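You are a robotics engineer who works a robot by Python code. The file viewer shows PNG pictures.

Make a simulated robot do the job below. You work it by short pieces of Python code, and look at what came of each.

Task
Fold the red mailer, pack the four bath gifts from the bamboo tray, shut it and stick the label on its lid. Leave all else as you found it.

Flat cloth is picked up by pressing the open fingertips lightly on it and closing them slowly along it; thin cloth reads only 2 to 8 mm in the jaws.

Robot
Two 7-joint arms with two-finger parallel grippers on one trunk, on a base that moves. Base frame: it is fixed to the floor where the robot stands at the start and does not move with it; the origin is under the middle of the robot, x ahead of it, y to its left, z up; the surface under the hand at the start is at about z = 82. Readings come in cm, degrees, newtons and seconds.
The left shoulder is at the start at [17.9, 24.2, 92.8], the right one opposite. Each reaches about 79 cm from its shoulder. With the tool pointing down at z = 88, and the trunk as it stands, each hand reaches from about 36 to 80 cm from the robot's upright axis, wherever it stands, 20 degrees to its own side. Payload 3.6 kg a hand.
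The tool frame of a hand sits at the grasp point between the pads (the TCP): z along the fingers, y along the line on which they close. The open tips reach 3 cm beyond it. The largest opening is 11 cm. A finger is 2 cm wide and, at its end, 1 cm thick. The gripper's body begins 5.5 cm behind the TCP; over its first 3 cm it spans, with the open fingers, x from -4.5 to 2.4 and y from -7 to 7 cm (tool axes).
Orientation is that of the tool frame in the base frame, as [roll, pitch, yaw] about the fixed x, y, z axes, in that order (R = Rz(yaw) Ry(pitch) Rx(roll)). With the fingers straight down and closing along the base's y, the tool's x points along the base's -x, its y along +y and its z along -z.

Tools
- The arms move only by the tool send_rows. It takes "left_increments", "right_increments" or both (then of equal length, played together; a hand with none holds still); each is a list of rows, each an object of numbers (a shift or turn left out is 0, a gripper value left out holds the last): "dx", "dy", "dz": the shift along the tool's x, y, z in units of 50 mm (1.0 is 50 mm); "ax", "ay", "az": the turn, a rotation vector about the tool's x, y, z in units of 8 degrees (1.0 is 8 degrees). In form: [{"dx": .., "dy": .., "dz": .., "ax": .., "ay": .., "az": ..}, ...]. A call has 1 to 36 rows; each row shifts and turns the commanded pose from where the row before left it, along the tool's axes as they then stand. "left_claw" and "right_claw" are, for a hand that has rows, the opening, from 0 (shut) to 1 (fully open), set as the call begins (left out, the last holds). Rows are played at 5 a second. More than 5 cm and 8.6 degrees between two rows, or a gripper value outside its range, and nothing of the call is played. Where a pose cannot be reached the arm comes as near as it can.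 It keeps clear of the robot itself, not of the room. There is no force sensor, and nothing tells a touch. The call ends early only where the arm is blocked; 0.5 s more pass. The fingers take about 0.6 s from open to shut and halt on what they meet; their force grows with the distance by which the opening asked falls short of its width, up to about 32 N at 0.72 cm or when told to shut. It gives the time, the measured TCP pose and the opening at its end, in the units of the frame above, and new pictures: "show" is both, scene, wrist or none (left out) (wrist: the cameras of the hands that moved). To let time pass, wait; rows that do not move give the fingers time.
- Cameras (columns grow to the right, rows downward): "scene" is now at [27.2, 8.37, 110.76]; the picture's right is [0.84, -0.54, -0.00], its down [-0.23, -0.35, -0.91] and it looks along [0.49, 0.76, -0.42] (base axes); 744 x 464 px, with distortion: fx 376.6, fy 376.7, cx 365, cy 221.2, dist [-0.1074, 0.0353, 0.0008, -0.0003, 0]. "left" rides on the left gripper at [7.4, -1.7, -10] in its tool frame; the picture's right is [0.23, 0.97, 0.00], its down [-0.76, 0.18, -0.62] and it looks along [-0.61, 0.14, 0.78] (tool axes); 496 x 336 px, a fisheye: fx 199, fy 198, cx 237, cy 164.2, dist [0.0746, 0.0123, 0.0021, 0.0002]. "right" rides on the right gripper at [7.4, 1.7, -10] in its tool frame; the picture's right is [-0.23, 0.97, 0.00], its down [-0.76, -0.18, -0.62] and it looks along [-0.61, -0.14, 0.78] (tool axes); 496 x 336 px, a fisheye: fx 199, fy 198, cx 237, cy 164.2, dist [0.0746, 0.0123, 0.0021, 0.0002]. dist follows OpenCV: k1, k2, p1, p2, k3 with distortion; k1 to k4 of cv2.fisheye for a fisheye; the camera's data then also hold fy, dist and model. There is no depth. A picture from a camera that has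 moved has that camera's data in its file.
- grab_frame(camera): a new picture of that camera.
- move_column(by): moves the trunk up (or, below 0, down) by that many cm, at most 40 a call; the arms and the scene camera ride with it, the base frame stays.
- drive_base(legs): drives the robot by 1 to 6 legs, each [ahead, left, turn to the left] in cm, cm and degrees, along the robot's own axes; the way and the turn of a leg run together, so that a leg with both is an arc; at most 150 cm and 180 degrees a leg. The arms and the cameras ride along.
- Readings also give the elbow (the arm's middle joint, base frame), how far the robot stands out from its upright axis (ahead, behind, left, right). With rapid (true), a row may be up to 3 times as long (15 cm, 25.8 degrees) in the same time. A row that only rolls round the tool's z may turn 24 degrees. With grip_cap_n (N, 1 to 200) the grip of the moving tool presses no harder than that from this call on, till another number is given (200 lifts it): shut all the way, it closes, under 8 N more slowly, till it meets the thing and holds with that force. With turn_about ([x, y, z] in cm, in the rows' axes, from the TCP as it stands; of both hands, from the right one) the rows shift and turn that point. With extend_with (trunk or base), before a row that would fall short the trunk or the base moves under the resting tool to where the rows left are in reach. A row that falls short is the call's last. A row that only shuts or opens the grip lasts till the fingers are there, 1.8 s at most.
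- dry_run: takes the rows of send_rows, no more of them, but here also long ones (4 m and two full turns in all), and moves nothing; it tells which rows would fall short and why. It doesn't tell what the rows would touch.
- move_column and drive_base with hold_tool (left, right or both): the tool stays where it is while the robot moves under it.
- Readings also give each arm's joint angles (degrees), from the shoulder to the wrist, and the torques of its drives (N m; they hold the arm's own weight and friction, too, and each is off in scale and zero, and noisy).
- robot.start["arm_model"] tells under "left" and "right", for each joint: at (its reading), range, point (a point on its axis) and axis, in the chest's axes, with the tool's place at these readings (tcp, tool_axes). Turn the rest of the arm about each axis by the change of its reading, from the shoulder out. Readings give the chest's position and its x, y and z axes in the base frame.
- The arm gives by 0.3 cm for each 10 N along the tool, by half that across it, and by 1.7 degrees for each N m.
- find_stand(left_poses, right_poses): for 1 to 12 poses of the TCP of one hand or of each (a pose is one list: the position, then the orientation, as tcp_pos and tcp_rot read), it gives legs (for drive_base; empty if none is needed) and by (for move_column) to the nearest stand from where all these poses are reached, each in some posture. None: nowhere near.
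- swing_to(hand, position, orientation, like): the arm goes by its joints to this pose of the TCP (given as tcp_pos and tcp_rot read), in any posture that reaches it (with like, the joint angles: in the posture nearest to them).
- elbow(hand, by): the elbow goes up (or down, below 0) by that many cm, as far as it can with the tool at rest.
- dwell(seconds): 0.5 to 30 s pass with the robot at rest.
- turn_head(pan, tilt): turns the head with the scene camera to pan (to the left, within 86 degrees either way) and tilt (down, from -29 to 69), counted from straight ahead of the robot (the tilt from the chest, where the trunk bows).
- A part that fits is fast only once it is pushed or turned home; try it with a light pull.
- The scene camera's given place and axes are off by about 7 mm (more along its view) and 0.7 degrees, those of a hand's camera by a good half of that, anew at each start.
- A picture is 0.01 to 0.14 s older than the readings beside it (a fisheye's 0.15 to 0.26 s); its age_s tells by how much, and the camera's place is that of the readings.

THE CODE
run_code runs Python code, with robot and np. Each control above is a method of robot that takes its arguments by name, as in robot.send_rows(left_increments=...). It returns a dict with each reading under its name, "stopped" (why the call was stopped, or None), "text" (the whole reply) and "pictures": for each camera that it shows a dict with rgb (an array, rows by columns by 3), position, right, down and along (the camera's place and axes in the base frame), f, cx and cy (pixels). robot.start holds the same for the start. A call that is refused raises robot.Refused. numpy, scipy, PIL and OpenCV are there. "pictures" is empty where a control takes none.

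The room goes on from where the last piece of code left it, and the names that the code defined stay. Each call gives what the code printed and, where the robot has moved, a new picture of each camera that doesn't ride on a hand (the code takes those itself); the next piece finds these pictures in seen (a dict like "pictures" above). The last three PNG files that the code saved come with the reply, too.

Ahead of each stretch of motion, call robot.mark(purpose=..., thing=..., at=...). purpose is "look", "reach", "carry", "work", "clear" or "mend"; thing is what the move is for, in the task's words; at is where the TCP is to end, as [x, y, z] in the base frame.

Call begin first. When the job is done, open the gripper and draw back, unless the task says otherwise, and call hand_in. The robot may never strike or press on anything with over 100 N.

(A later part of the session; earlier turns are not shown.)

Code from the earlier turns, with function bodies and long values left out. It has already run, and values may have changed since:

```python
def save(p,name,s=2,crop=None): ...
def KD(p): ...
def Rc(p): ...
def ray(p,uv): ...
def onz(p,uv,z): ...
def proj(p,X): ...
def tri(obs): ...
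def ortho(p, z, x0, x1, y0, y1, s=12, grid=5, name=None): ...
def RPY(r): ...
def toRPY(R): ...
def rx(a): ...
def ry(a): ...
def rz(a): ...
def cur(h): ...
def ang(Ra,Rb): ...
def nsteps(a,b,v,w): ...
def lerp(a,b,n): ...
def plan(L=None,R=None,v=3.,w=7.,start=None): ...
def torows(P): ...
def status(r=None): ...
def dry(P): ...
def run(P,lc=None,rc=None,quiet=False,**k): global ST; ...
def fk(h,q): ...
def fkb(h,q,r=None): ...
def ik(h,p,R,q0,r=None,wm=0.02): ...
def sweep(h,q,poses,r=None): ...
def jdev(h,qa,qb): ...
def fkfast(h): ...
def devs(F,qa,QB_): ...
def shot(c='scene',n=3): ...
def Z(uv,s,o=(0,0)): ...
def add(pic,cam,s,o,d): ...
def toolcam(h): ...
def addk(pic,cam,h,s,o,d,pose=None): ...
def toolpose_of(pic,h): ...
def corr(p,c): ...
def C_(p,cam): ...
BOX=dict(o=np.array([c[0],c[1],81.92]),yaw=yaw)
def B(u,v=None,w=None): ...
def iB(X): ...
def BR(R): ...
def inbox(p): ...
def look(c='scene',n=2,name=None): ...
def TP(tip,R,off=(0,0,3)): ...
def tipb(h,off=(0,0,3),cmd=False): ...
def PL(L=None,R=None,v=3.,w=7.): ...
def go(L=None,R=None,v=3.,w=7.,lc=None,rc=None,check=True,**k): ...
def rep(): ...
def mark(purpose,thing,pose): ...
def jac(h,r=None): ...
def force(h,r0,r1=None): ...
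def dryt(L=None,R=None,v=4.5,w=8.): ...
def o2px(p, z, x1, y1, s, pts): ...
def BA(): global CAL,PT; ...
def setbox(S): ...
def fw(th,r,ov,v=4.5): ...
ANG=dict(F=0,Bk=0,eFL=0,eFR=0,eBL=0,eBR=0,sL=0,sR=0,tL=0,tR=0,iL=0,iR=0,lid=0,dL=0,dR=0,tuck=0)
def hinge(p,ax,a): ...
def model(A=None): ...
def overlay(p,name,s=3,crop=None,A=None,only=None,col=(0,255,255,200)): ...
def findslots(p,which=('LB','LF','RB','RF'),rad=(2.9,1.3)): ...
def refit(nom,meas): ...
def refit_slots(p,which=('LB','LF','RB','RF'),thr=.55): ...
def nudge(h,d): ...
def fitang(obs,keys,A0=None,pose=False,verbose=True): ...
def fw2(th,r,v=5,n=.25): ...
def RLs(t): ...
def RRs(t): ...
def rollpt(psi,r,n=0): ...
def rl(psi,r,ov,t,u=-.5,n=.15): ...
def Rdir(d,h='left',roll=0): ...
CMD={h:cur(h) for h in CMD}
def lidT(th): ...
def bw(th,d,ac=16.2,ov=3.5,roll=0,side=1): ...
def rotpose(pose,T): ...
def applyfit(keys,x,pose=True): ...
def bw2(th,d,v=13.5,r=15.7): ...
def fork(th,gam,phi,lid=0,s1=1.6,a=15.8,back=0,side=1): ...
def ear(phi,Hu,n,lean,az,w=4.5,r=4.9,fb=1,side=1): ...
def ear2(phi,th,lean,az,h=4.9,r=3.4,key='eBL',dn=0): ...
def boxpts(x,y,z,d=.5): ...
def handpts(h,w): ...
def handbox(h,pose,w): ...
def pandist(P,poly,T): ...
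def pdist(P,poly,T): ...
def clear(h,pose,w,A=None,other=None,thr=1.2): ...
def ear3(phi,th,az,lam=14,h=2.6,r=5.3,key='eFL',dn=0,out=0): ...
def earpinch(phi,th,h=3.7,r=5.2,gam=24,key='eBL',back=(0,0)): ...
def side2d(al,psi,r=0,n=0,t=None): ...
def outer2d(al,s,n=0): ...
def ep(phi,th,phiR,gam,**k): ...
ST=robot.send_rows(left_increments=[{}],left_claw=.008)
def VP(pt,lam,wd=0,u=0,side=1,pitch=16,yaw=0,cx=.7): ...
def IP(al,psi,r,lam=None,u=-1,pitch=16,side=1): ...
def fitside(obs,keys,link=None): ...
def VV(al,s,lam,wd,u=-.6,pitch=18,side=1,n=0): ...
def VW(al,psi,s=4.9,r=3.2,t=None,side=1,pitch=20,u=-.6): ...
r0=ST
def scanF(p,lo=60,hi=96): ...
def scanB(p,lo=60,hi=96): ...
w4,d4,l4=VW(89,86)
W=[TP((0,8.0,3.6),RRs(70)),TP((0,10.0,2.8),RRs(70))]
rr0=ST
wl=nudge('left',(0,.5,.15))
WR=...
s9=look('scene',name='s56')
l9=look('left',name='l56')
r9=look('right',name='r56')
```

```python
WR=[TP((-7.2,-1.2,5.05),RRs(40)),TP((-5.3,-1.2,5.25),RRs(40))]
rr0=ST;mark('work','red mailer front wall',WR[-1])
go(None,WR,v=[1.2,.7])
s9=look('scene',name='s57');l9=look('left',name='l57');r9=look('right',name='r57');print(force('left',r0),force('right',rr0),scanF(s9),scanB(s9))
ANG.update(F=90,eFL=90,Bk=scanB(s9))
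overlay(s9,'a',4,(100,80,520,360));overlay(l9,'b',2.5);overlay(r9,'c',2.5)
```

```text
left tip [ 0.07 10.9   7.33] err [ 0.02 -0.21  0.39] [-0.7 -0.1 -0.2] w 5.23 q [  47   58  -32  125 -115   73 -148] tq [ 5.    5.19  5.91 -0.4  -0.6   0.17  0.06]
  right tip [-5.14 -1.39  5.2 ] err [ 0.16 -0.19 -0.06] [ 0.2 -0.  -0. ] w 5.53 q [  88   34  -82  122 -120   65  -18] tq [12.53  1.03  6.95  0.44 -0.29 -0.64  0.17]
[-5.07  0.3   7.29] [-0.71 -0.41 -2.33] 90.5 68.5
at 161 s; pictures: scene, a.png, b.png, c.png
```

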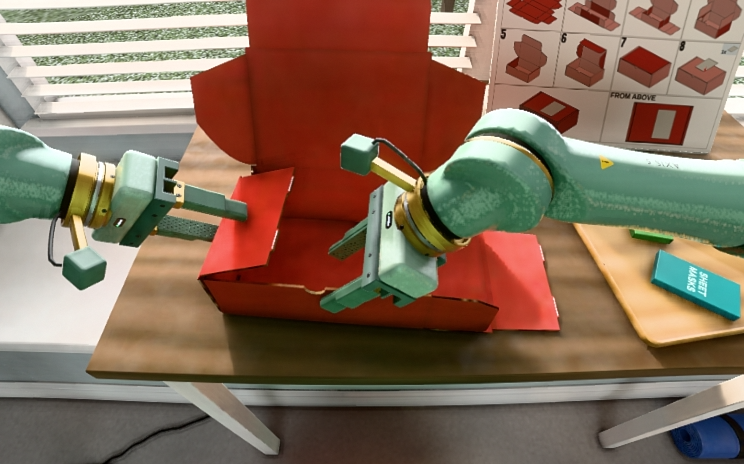

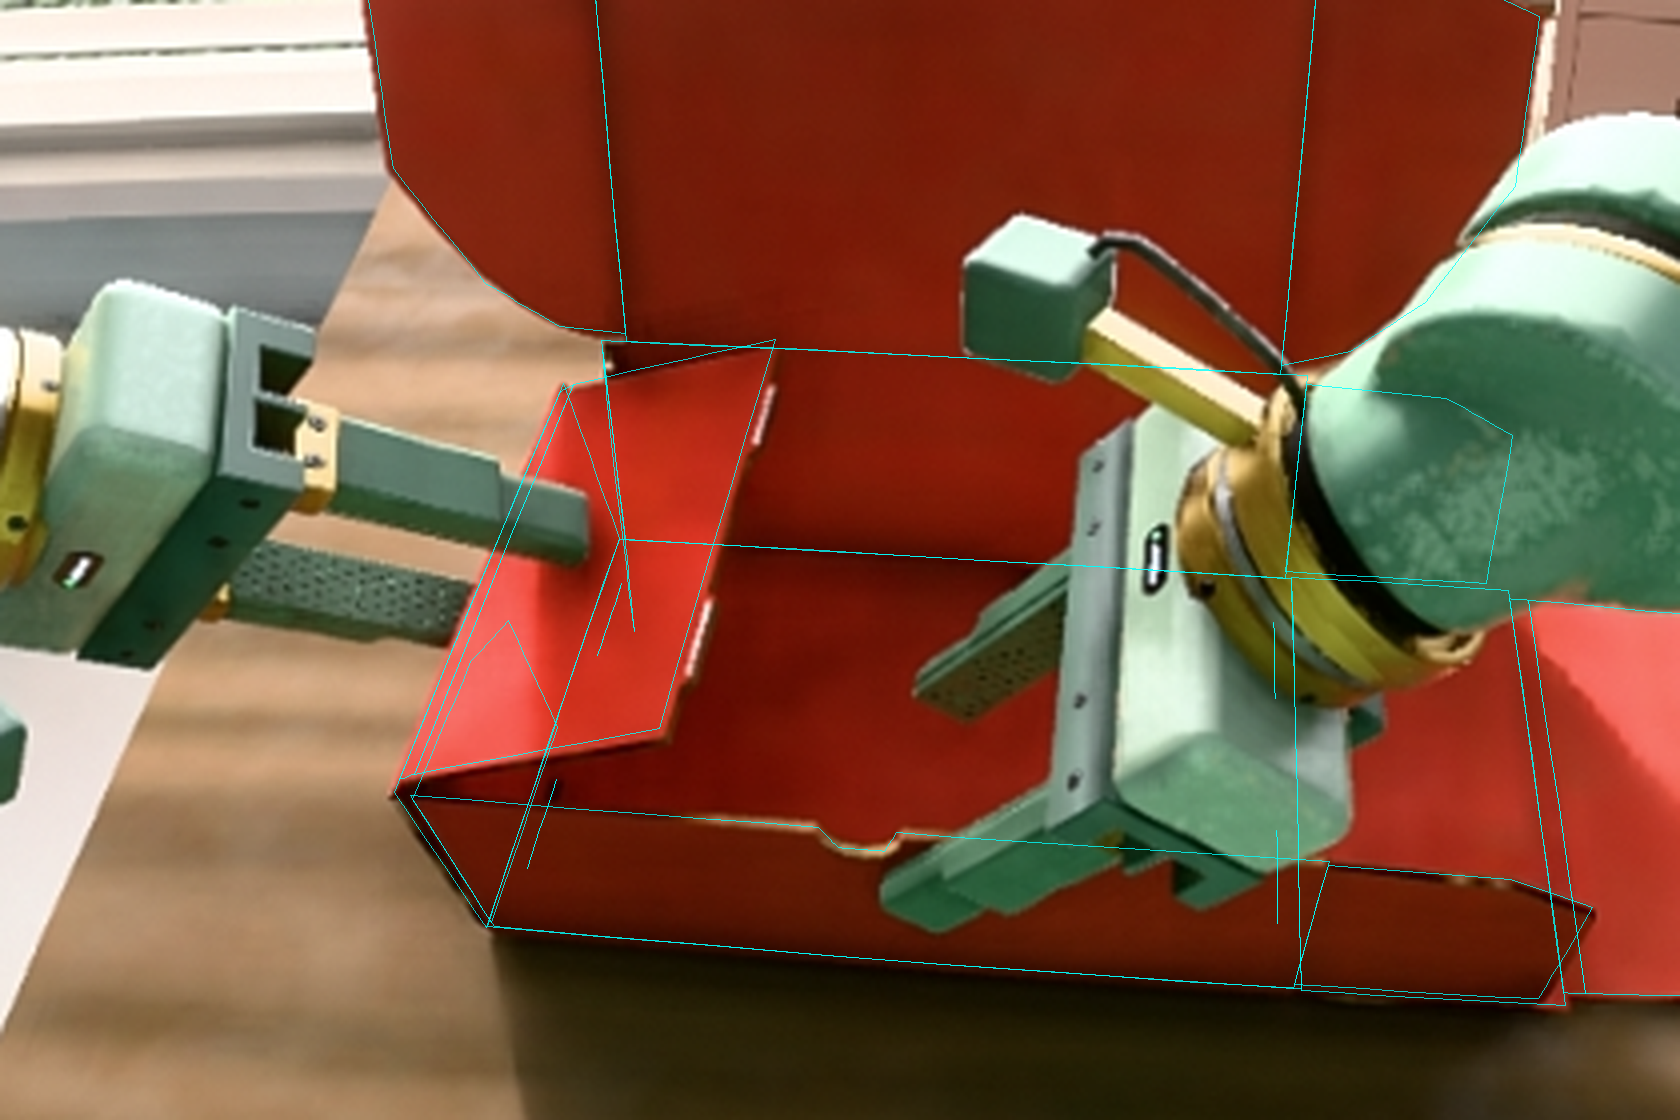

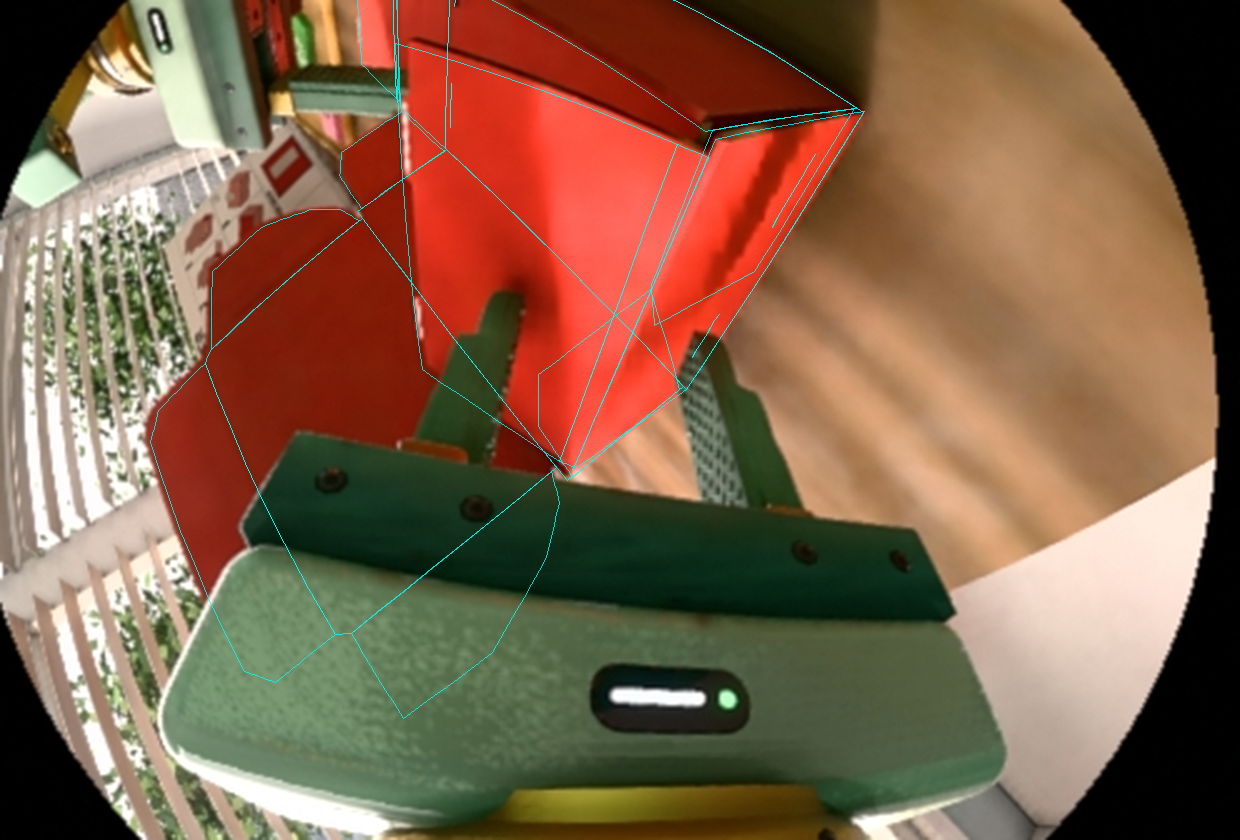

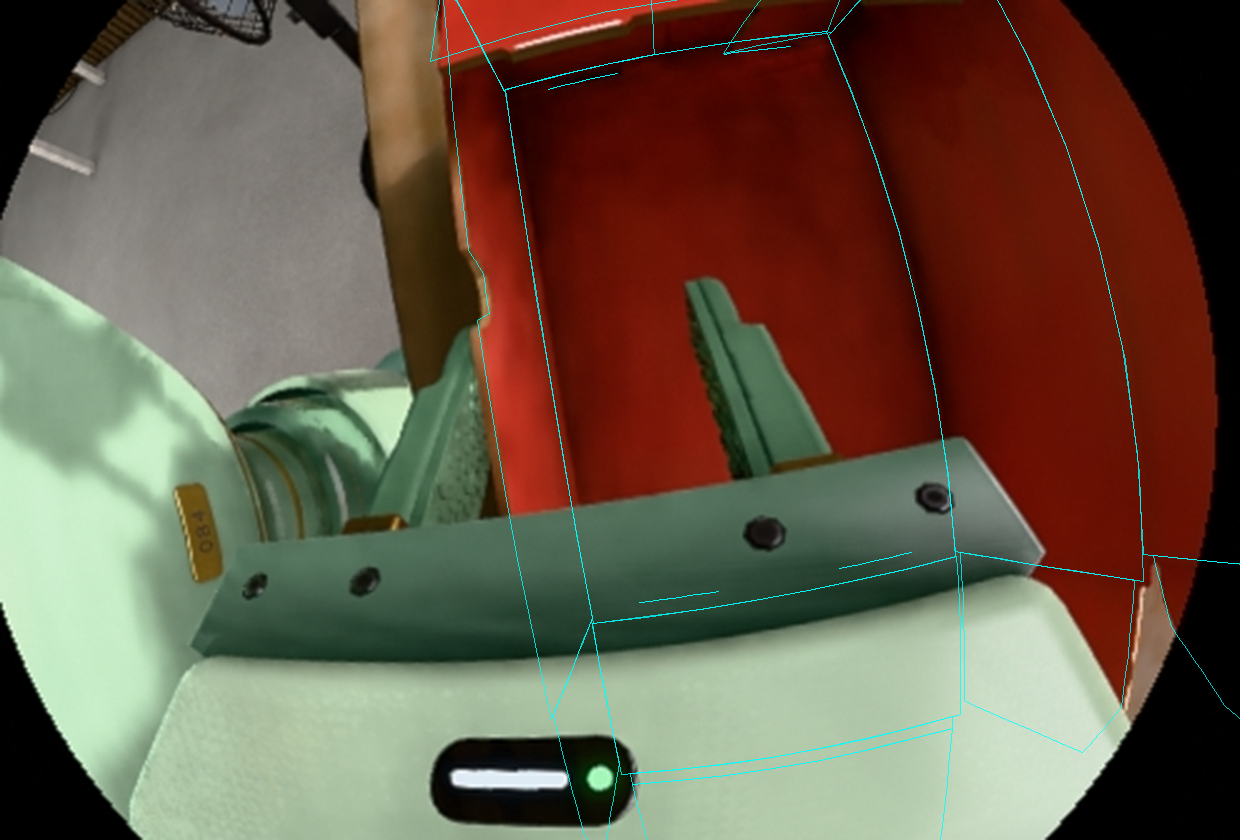

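```python
def flatpinch(th,h=4,r=.8,lam=68,key='Bk',back=0,side=-1):
    fb=1 if key=='Bk' else -1;_,T=model({key:th});Tw=T[key];eh=fb*Tw[:3,0];er=side*Tw[:3,1];g=np.radians(lam)
    d=np.cos(g)*eh+np.sin(g)*er;x=np.sin(g)*eh-np.cos(g)*er;z=-d
    return TP((Tw@np.array([fb*(7.7+h),side*(11.87+r),-.125,1]))[:3]+back*d,np.stack([x,np.cross(z,x),z],1))
WR=[TP((-5.8,-4.2,8.7),RRs(42)),TP((-3.5,-11,10.0),RRs(50)),TP((3,-19,9.3),ry(8)@RRs(60)),flatpinch(69,back=9.2),flatpinch(69,back=7.5),flatpinch(69)]
q=np.array(ST['right_joint angles']);prev=CMD['right']
for w in WR:
    q,e=ik('right',w[0],w[1],q)
    print(iB(w[0]+w[1]@[0,0,3]),[clear('right',x,5.5,thr=1.3) for x in lerp(prev,w,2)],q.round(),round(e,2),iB(fkb('right',q)[2][[3,5]]).round().tolist());prev=w
for th in (80,90): print(clear('right',flatpinch(th),.25,{'Bk':th},thr=2))
print(dryt(None,WR+[flatpinch(80),flatpinch(90)]))
```

```text
[-5.8 -4.2  8.7] ['hands 10.5 f--F:0.47', 'hands 12.0 f--F:0.88'] [  95.   41.  -85.  127. -111.   60.  -17.] 0.0 [[-9.0, -48.0, 24.0], [-6.0, -19.0, 25.0]]
[ -3.5 -11.   10. ] ['hands 15.4 f--F:1.00', 'hands 18.9 '] [ 84.  57. -73. 127. -96.  58. -39.] 0.0 [[-15.0, -54.0, 21.0], [-3.0, -28.0, 24.0]]
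[  3.  -19.    9.3] ['hands 23.0 ', 'hands 27.0 '] [ 71.  61. -61. 105. -72.  70. -74.] 0.0 [[-18.0, -56.0, 19.0], [5.0, -38.0, 20.0]]
[ 10.49 -21.2    6.91] ['hands 28.4 ', 'hands 30.4 '] [ 74.  48. -63.  74. -66.  87. -90.] 0.0 [[-14.0, -51.0, 17.0], [13.0, -42.0, 15.0]]
[ 10.26 -19.62   6.31] ['hands 29.6 ', 'hands 28.8 '] [ 72.  47. -63.  75. -66.  85. -88.] 0.0 [[-14.0, -51.0, 16.0], [13.0, -40.0, 14.0]]
[  9.25 -12.67   3.69] ['hands 25.4 ', 'hands 22.1 '] [ 69.  41. -63.  78. -68.  74. -80.] 0.0 [[-13.0, -48.0, 14.0], [12.0, -33.0, 11.0]]
hands 22.7 f+-Bk:0.37 f+-eBR:0.13 f--Bk:0.30 f--eBR:-0.12 body-eBR:1.88
hands 22.5 f+-Bk:0.37 f+-eBR:0.13 f--Bk:0.30 f--eBR:-0.12 body-eBR:1.88
(16, 'every row is in reach')
at 161 s; pictures: scene
```

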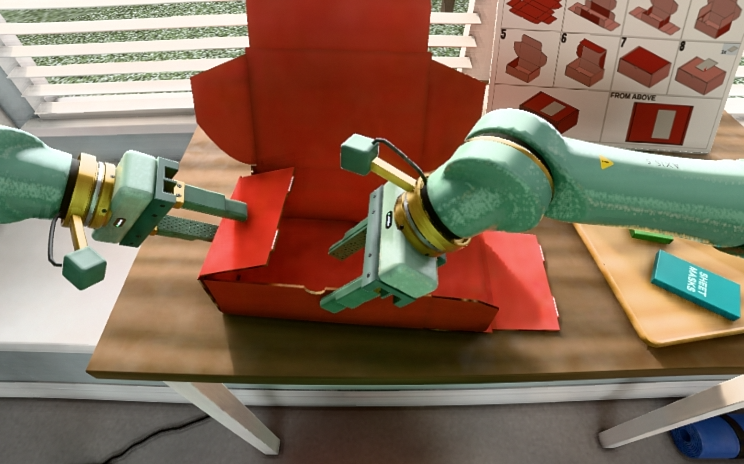

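```python
wl=nudge('left',(0,-.55,-.15))
mark('work','red mailer left side wall',wl)
go([wl],None,v=.6)
mark('reach','red mailer back wall',flatpinch(69,r=.3))
go(None,WR[:2],v=2.8)
s9=look('scene',name='s58');print(force('left',r0),scanF(s9),scanB(s9),findslots(s9,('RF','RB')))
save(s9,'a',4,(100,80,520,360))
```

```text
left tip [ 0.16 10.75  7.11] err [0.1  0.19 0.32] [-0.7 -0.2 -0.1] w 5.2 q [  47   57  -33  126 -116   73 -147] tq [5.07 4.17 5.26 0.84 0.01 0.13 0.07]
  right tip [-5.13 -1.36  5.21] err [ 0.17 -0.17 -0.05] [ 0.2 -0.  -0. ] w 5.53 q [  88   34  -82  122 -120   65  -18] tq [12.47  1.6   6.8   0.51 -0.18 -0.58  0.07]
  left tip [ 0.17 10.71  7.07] err [0.11 0.15 0.28] [-0.7 -0.1 -0.2] w 5.2 q [  47   57  -33  126 -116   73 -147] tq [ 5.57  4.27  5.48  0.03 -0.51  0.08  0.13]
  right tip [ -3.32 -11.02   9.96] err [ 0.17 -0.01 -0.04] [-0.1  0.1 -0.3] w 5.52 q [ 82  57 -71 127 -96  59 -40] tq [10.63  2.66  6.02 -0.04  0.07 -0.44  0.08]
[-6.14  3.18  7.12] 91.0 69.5 {'RF': (array([ -3.93, -11.52,   0.  ]), 0.26), 'RB': (array([  4.08, -11.52,   0.  ]), 0.79)}
at 163 s; pictures: scene, a.png
```

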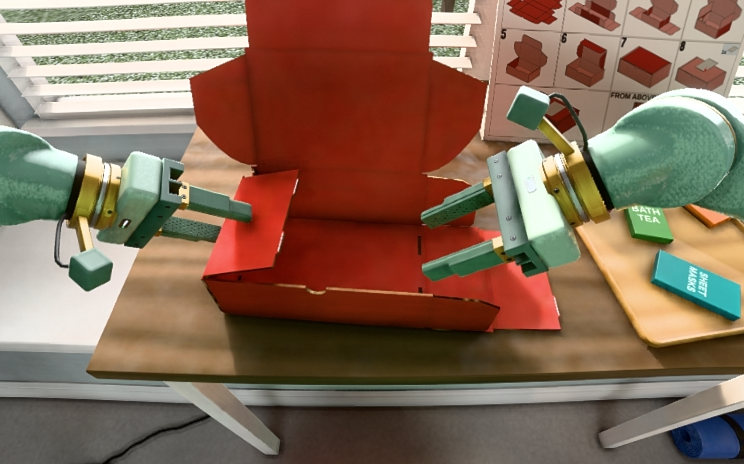

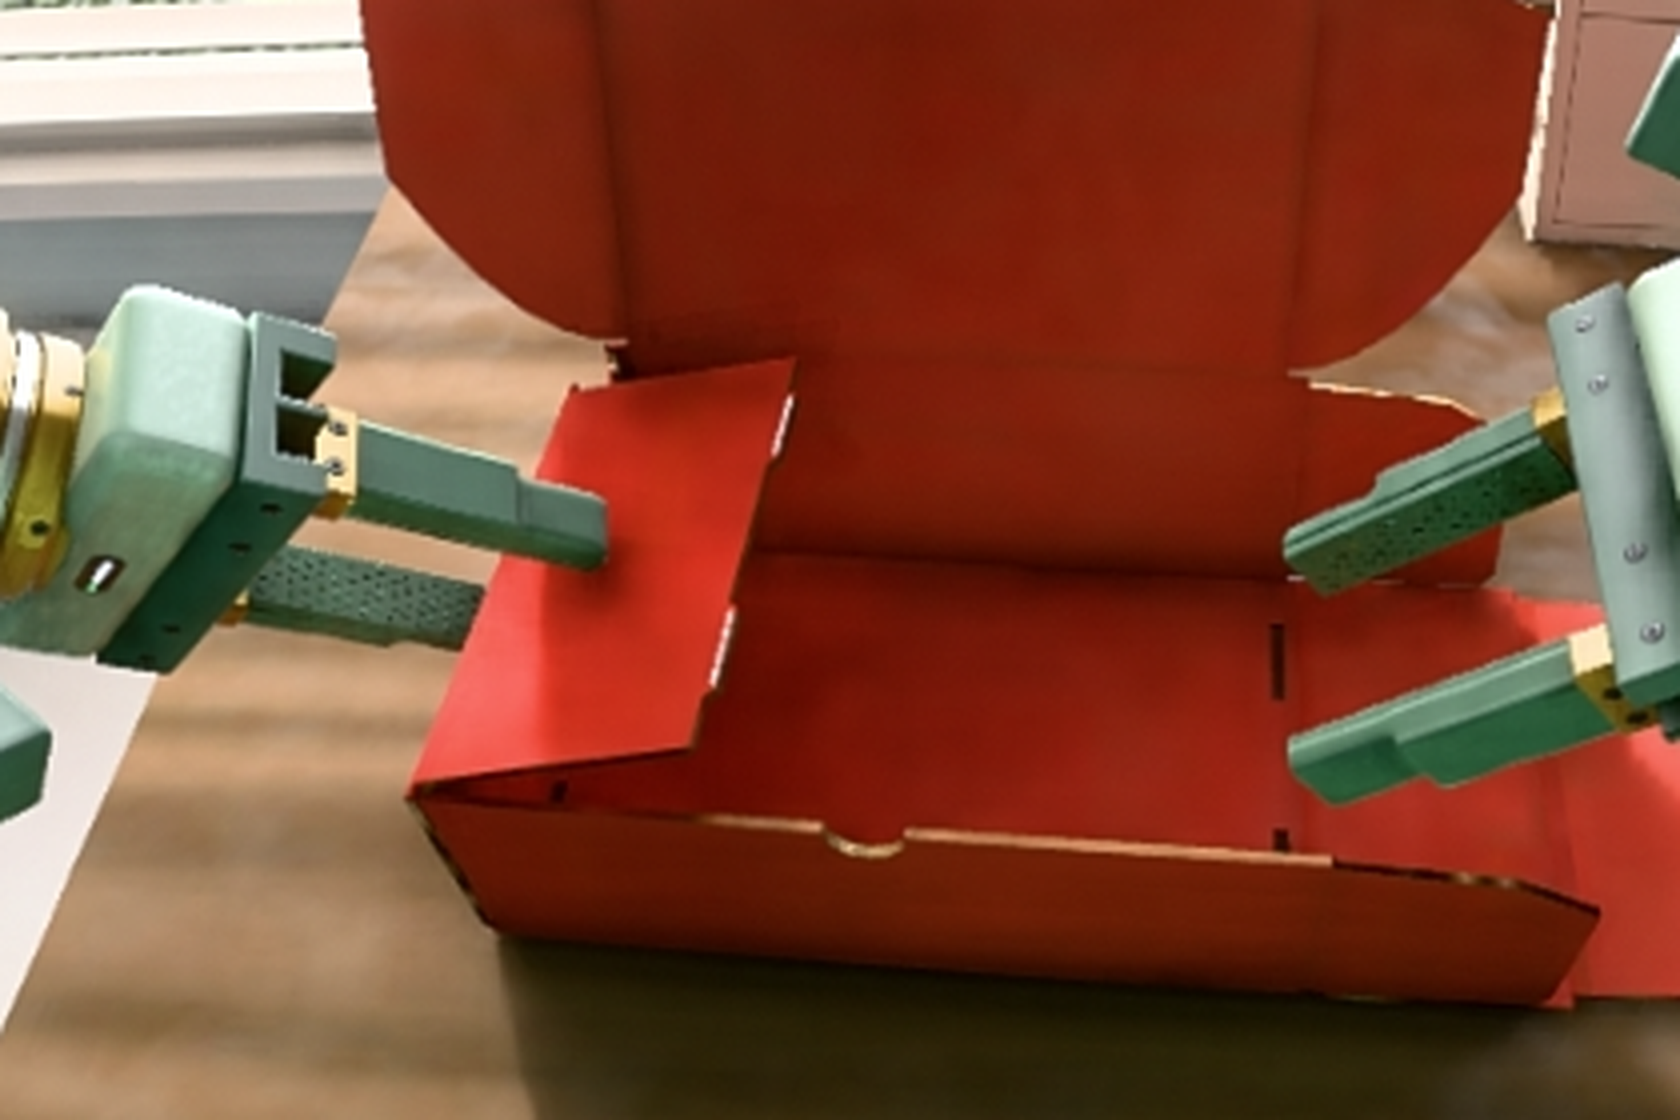

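```python
BOX['o']=B(0,-.12,0);ANG.update(F=90.5,Bk=69.5,sL=91)
W=[WR[2],flatpinch(70,back=9.4),flatpinch(70,back=7.5),flatpinch(70,r=.3)]
go(None,W,v=[3,2.8,2,2.2],rc=3/11)
s9=look('scene',name='s59');r9=look('right',name='r59');print(scanF(s9),scanB(s9),findslots(s9,('RF','RB')))
overlay(s9,'a',4,(160,80,560,360));overlay(r9,'c',2.5)
```

```text
left tip [ 0.14 10.58  7.17] err [ 0.09 -0.1   0.39] [-0.6 -0.1 -0.2] w 5.19 q [  47   57  -33  126 -117   74 -147] tq [ 5.37  4.67  6.27  0.08 -0.14 -0.13  0.09]
  right tip [  9.34 -12.35   3.62] err [ 0.14 -0.18 -0.1 ] [ 0.1 -0.  -0.2] w 3.01 q [ 72  42 -67  79 -64  71 -82] tq [13.34  2.92  6.53  1.32  0.6   0.04  0.09]
91.0 70.5 {'RF': (array([ -3.93, -11.42,   0.  ]), 0.22), 'RB': (array([  4.08, -11.42,   0.  ]), 0.82)}
at 166 s; pictures: scene, a.png, c.png
```

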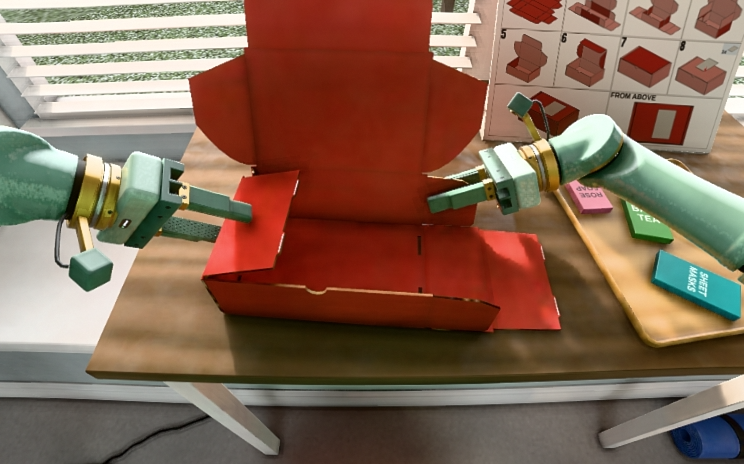

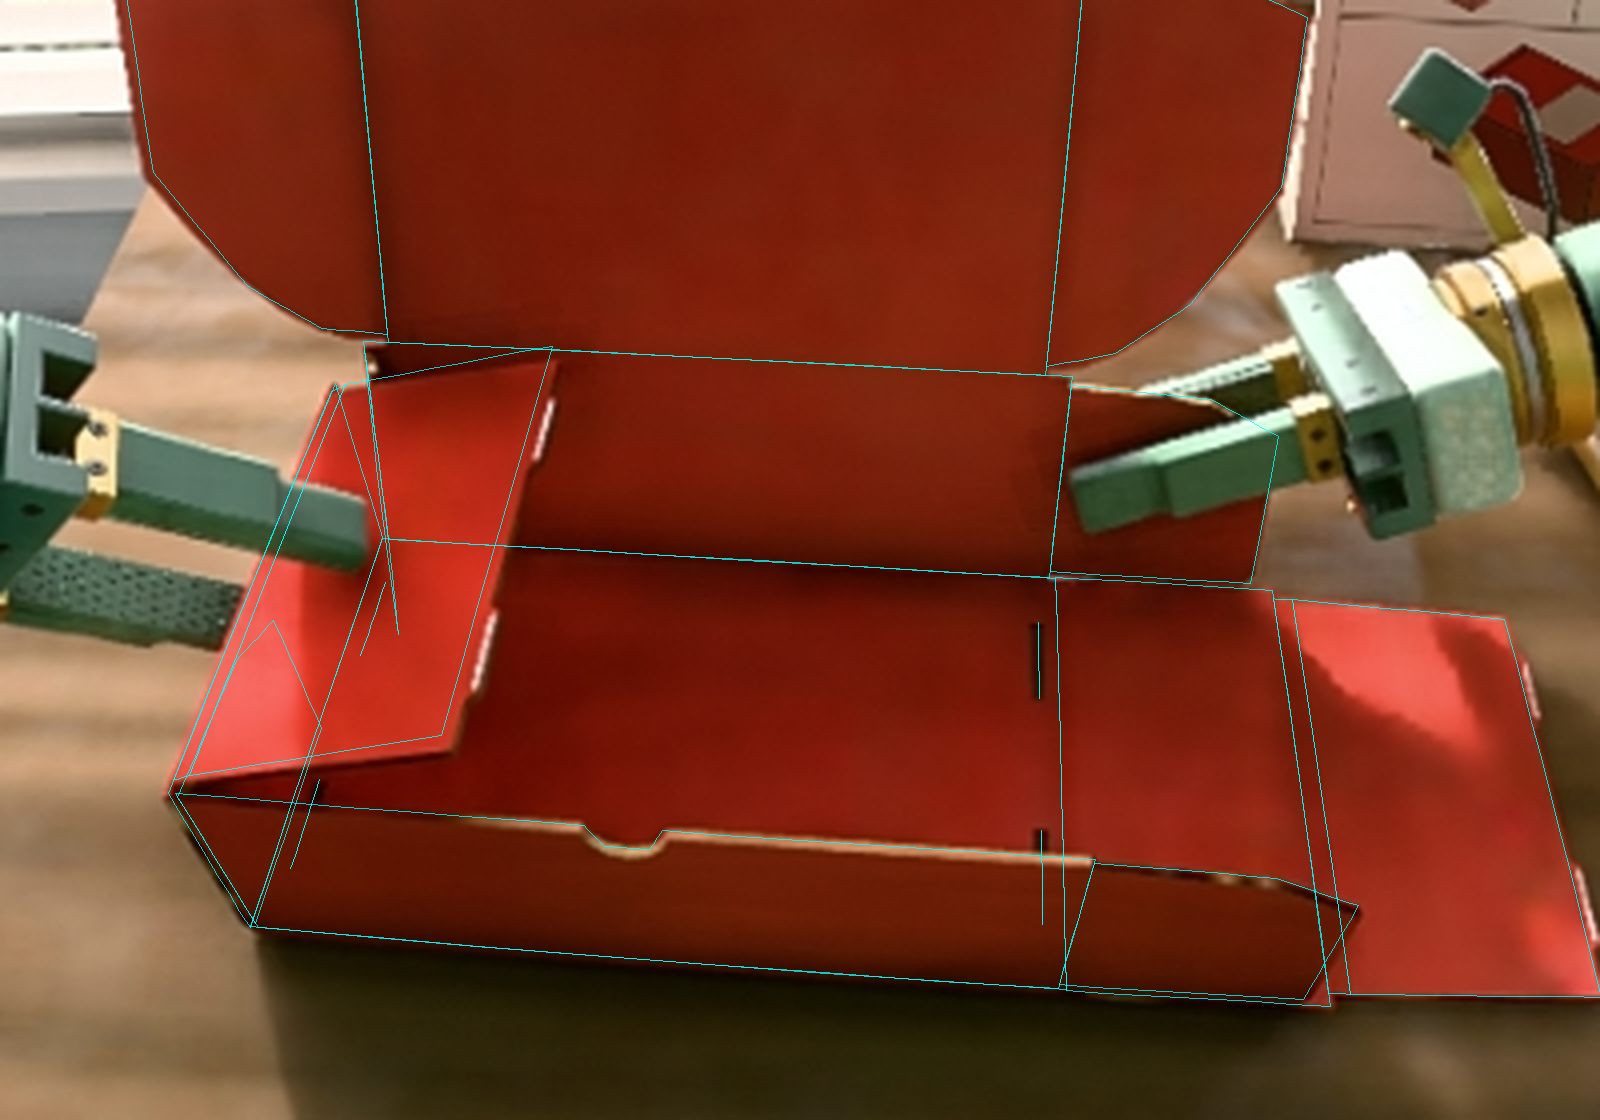

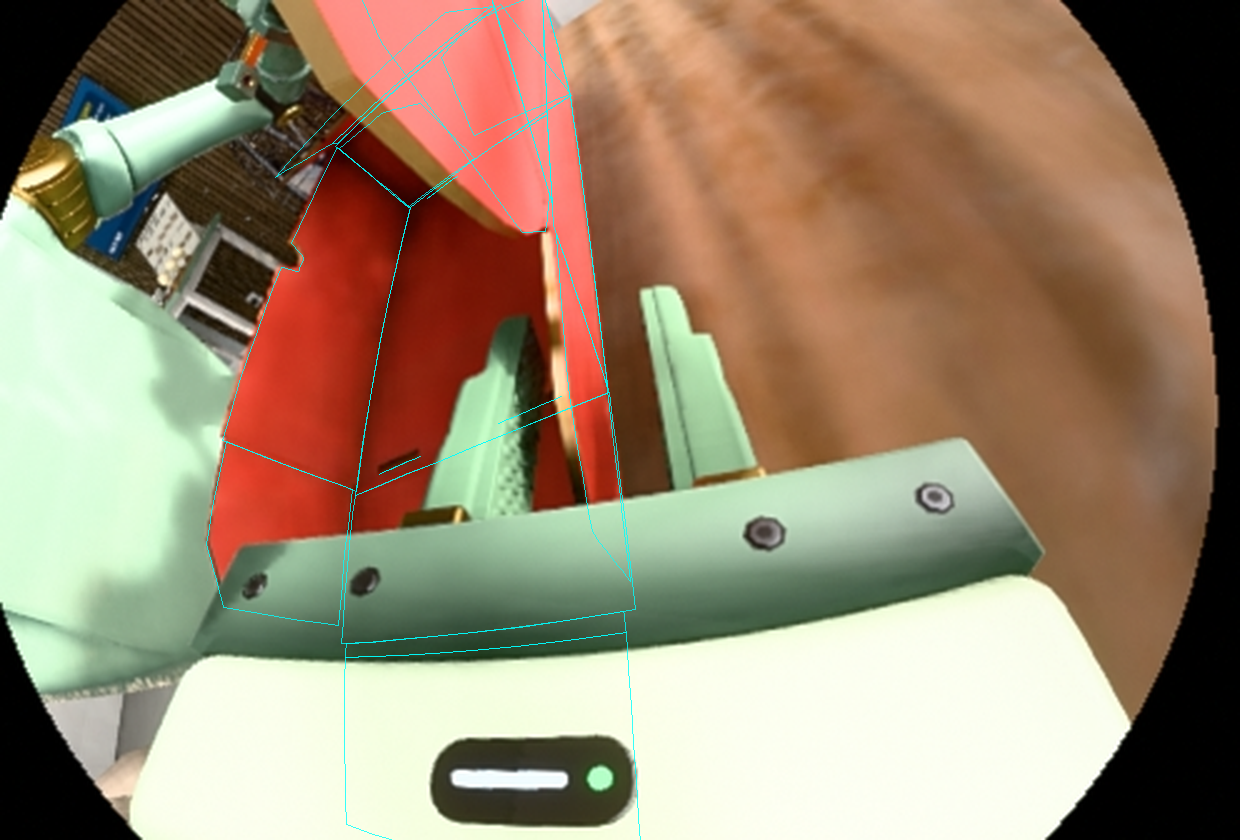

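```python
def VLP(L,P,side=1,pitch=20,u=-.6):
    L=np.array(L,float);d=np.array(P,float)-L;wd=np.linalg.norm(d);lam=np.degrees(np.arctan2(d[1],-d[0]))
    return VP(L,lam,wd,u,side,pitch),wd,lam
def tips(h,cmd=False,wd=None):
    wd=ST[h+'_gripper_width'] if wd is None else wd;s=1 if h=='left' else -1
    return tipb(h,(.7,s*wd/2,3),cmd),tipb(h,(.7,-s*wd/2,3),cmd)
print(tips('left'),tips('left',True))
wl,dl,ll=VLP((11.95,5.05),(8.45,8.05));print(dl,ll)
def sh(p,d): return (p[0]+rz(BOX['yaw'])@np.array(d,float),p[1])
dR=(-.28,0,.03)
WR=[sh(flatpinch(t,r=.3),dR) for t in (71,75,83,90)]
mark('work','red mailer back wall',WR[-1])
go(None,WR[:1],v=1,rc=0);rr0=ST
go([None,wl],WR[1:],v=1,w=4.2,lc=dl/11)
s9=look('scene',name='s60');l9=look('left',name='l60');r9=look('right',name='r60');print(force('left',r0),force('right',rr0),scanF(s9),scanB(s9),findslots(s9,('RF','RB')),tips('left'))
ANG.update(Bk=90,eBL=90,tL=70,iL=14)
overlay(s9,'a',4,(100,40,520,360));overlay(l9,'b',2.5)
```

```text
(array([-0.51, 12.24,  5.16]), array([-0.53,  8.59,  8.85])) (array([-0.6 , 12.38,  4.77]), array([-0.6 ,  8.69,  8.41]))
4.609772228646444 40.60129464500447
  left tip [ 0.11 10.57  6.99] err [ 0.06 -0.11  0.21] [-0.4 -0.  -0.2] w 5.21 q [  47   57  -33  126 -117   74 -147] tq [ 5.99  4.9   6.88 -0.08 -0.28 -0.07  0.06]
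  right tip [  9.11 -12.35   3.72] err [ 0.25 -0.19 -0.07] [ 0.4 -0.1 -0.2] w 0.2 q [ 71  42 -67  80 -64  70 -82] tq [13.24  3.96  5.6   2.06  0.31  0.41  0.11]
  left tip [ 0.08 10.32  6.71] err [ 0.03 -0.03 -0.02] [-0.1  0.1 -0.2] w 4.63 q [  52   56  -37  126 -122   78 -145] tq [ 7.03  2.92  7.95  0.44  0.32 -0.44  0.2 ]
  right tip [  7.77 -12.46   4.07] err [ 0.2  -0.3   0.02] [ 0.4  0.1 -0.6] w 0.2 q [ 66  48 -64  93 -67  57 -87] tq [12.41  2.5   6.43  2.48  0.66  0.08  0.03]
[-7.44  5.14  2.18] [-0.94 -3.21  0.36] 86.5 90.0 {'RF': (array([ -3.83, -11.62,   0.  ]), 0.53), 'RB': (array([  4.23, -11.57,   0.  ]), 0.83)} (array([-0.58, 11.92,  5.02]), array([-0.58,  8.41,  8.04]))
at 168 s; pictures: scene, a.png, b.png
```

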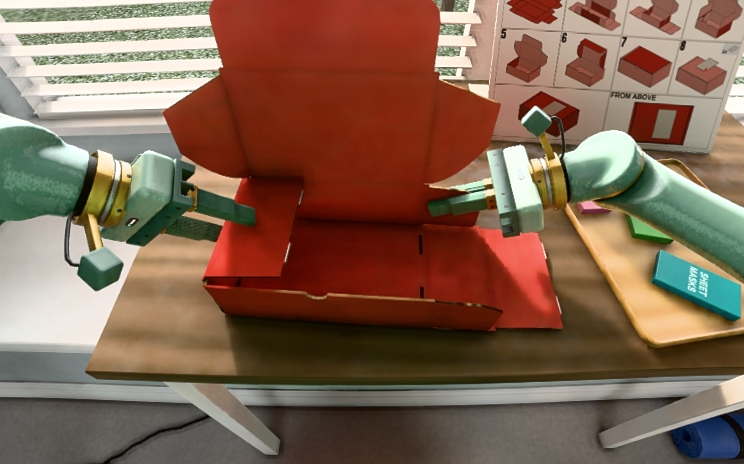

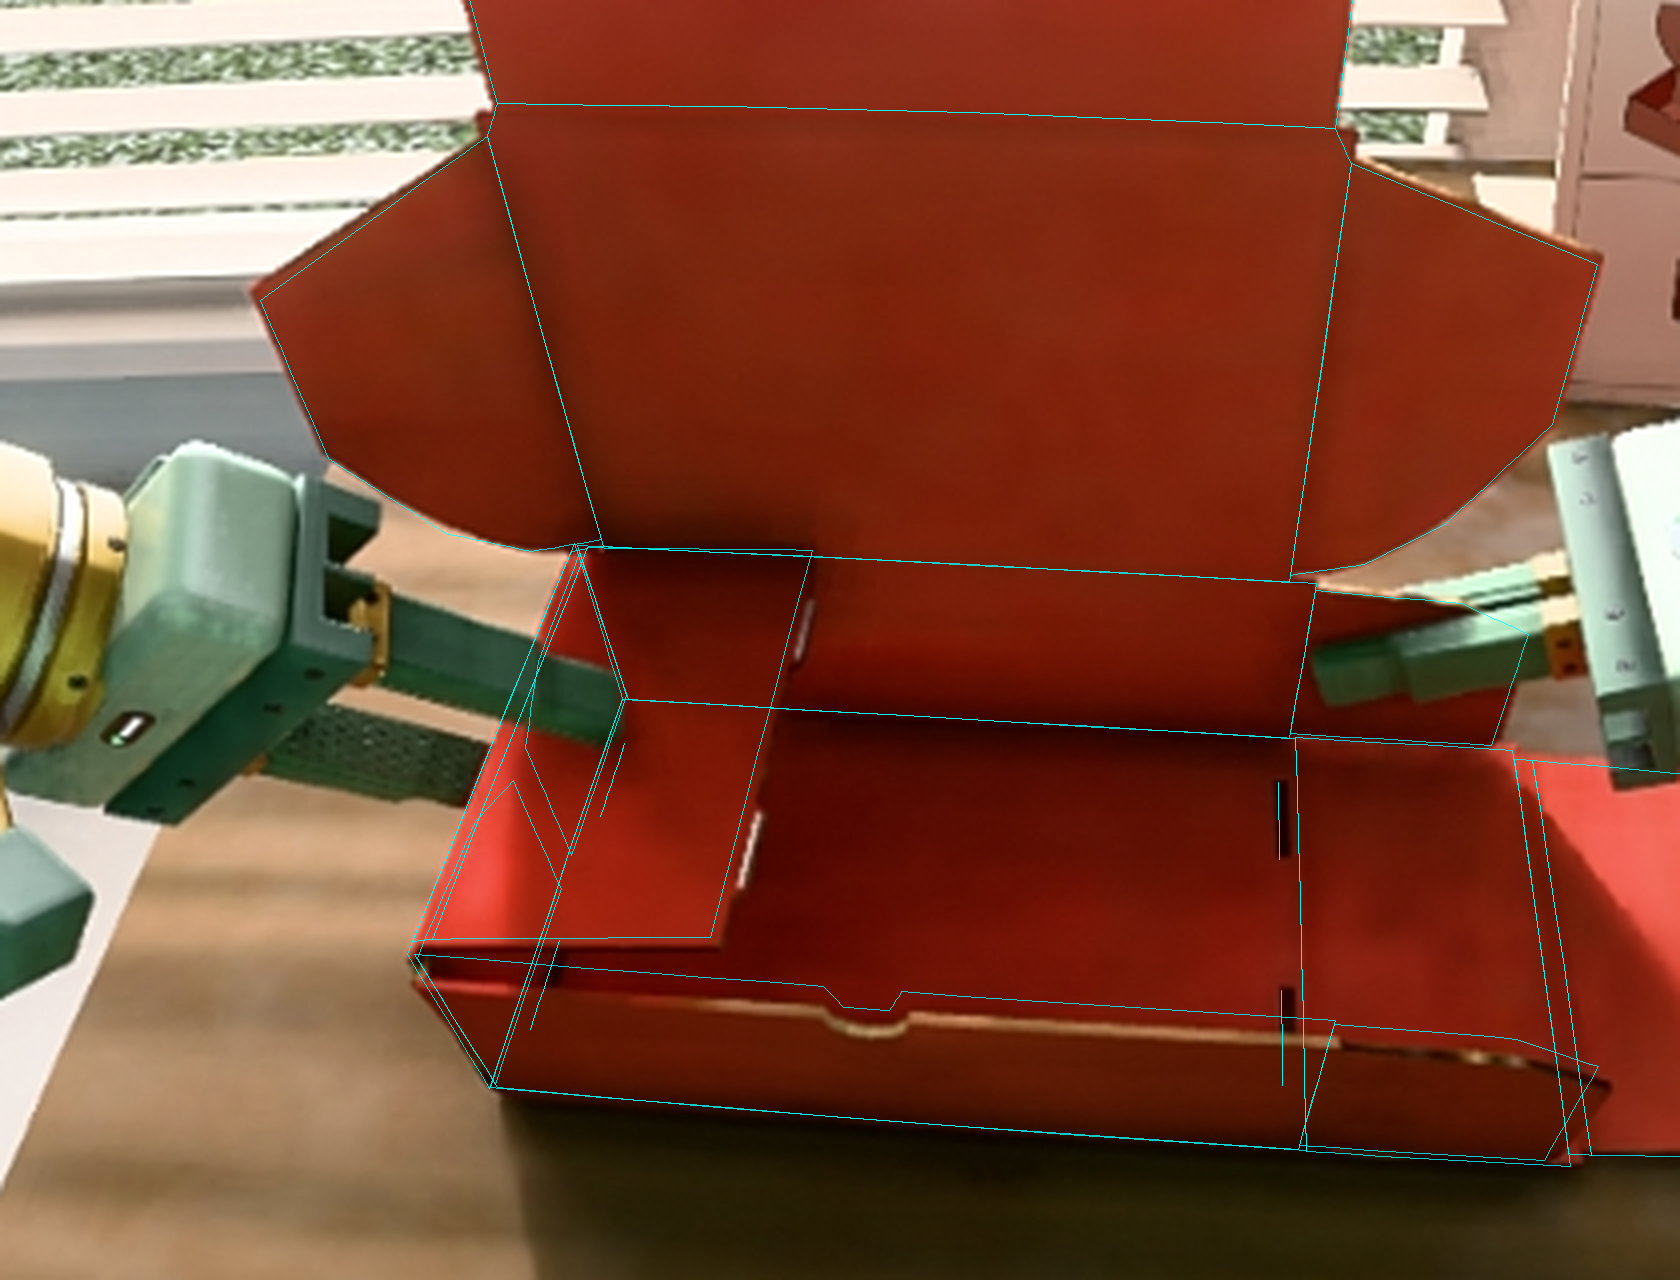

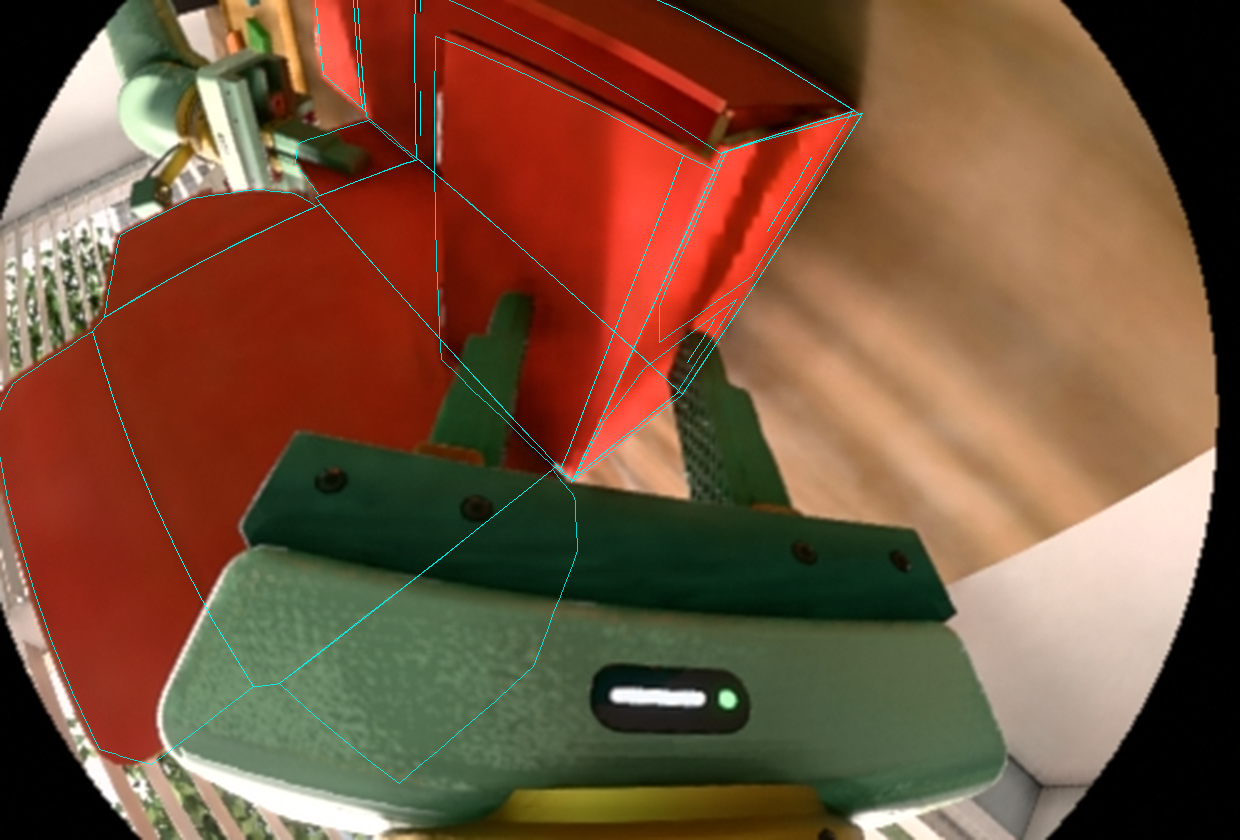

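```python
BOX['o']=B(.12,-.13,0);ANG.update(F=85.5)
def tt(psi): return min(psi-14,95)
steps=[VW(90.8,p,s=5.1,r=3.0,t=tt(p)) for p in (103,120,136,150)]
for (w,d,l),p in zip(steps,(103,120,136,150)): print(round(d,2),round(l),clear('left',w,d,{'sL':90.8,'tL':tt(p),'iL':p-tt(p)},thr=1.5))
print(dryt([s[0] for s in steps],None))
mark('work','red mailer left inner wall',steps[-1][0])
for w,d,l in steps[:2]: go([w],None,v=1.5,w=6,lc=d/11);print(force('left',r0),d)
s9=look('scene',name='s61');l9=look('left',name='l61');print(scanF(s9),scanB(s9),findslots(s9,('RF','RB')),tips('left'))
ANG.update(tL=95,iL=25)
overlay(s9,'a',5,(140,120,400,340));overlay(l9,'b',2.5)
```

```text
4.23 28 hands 20.5 f+-eFL:0.14 f+-eBL:0.36 f+-sL:-0.05 f+-tL:1.25 f--iL:-0.12
3.61 17 hands 20.6 f+-eFL:0.16 f+-eBL:0.30 f+-sL:-0.03 f+-tL:0.81 f+-iL:1.41 f--iL:-0.12
2.98 7 hands 20.9 f+-eFL:0.18 f+-eBL:0.22 f+-sL:-0.02 f+-tL:0.38 f+-iL:1.01 f--iL:-0.10
2.38 -2 hands 19.5 f+-eFL:0.11 f+-eBL:0.13 f+-sL:-0.05 f+-tL:-0.05 f+-iL:0.60 f--iL:-0.11
(8, 'every row is in reach')
  left tip [ 0.13 10.26  6.24] err [ 0.09 -0.12  0.07] [-0.   0.3 -0.3] w 4.27 q [  64   53  -48  128 -135   92 -143] tq [ 6.63  2.84  8.17 -0.15  0.03 -0.41  0.1 ]
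  right tip [  7.68 -12.28   4.05] err [ 0.24 -0.25 -0.  ] [ 0.4  0.2 -0.5] w 0.2 q [ 66  48 -64  93 -67  57 -87] tq [12.75  3.56  6.28  2.37  0.54  0.12  0.16]
[-8.68  5.16  3.4 ] 4.232878768898358
  left tip [ 0.   10.42  5.95] err [-0.06 -0.07  0.21] [-0.4 -0.1  0.1] w 3.61 q [  73   50  -58  129 -145  102 -142] tq [ 7.07  1.4   7.73  0.3   0.11 -0.18  0.15]
  right tip [  7.6  -12.3    3.93] err [ 0.16 -0.27 -0.12] [ 0.4  0.2 -0.4] w 0.2 q [ 66  48 -64  93 -67  57 -87] tq [12.48  3.3   6.43  2.    0.56 -0.05  0.13]
[-8.39  8.14  3.36] 3.605512645374873
86.5 92.0 {'RF': (array([ -3.88, -11.52,   0.  ]), 0.34), 'RB': (array([  4.13, -11.42,   0.  ]), 0.82)} (array([-0.66, 12.07,  5.18]), array([-0.66,  8.62,  6.26]))
at 171 s; pictures: scene, a.png, b.png
```

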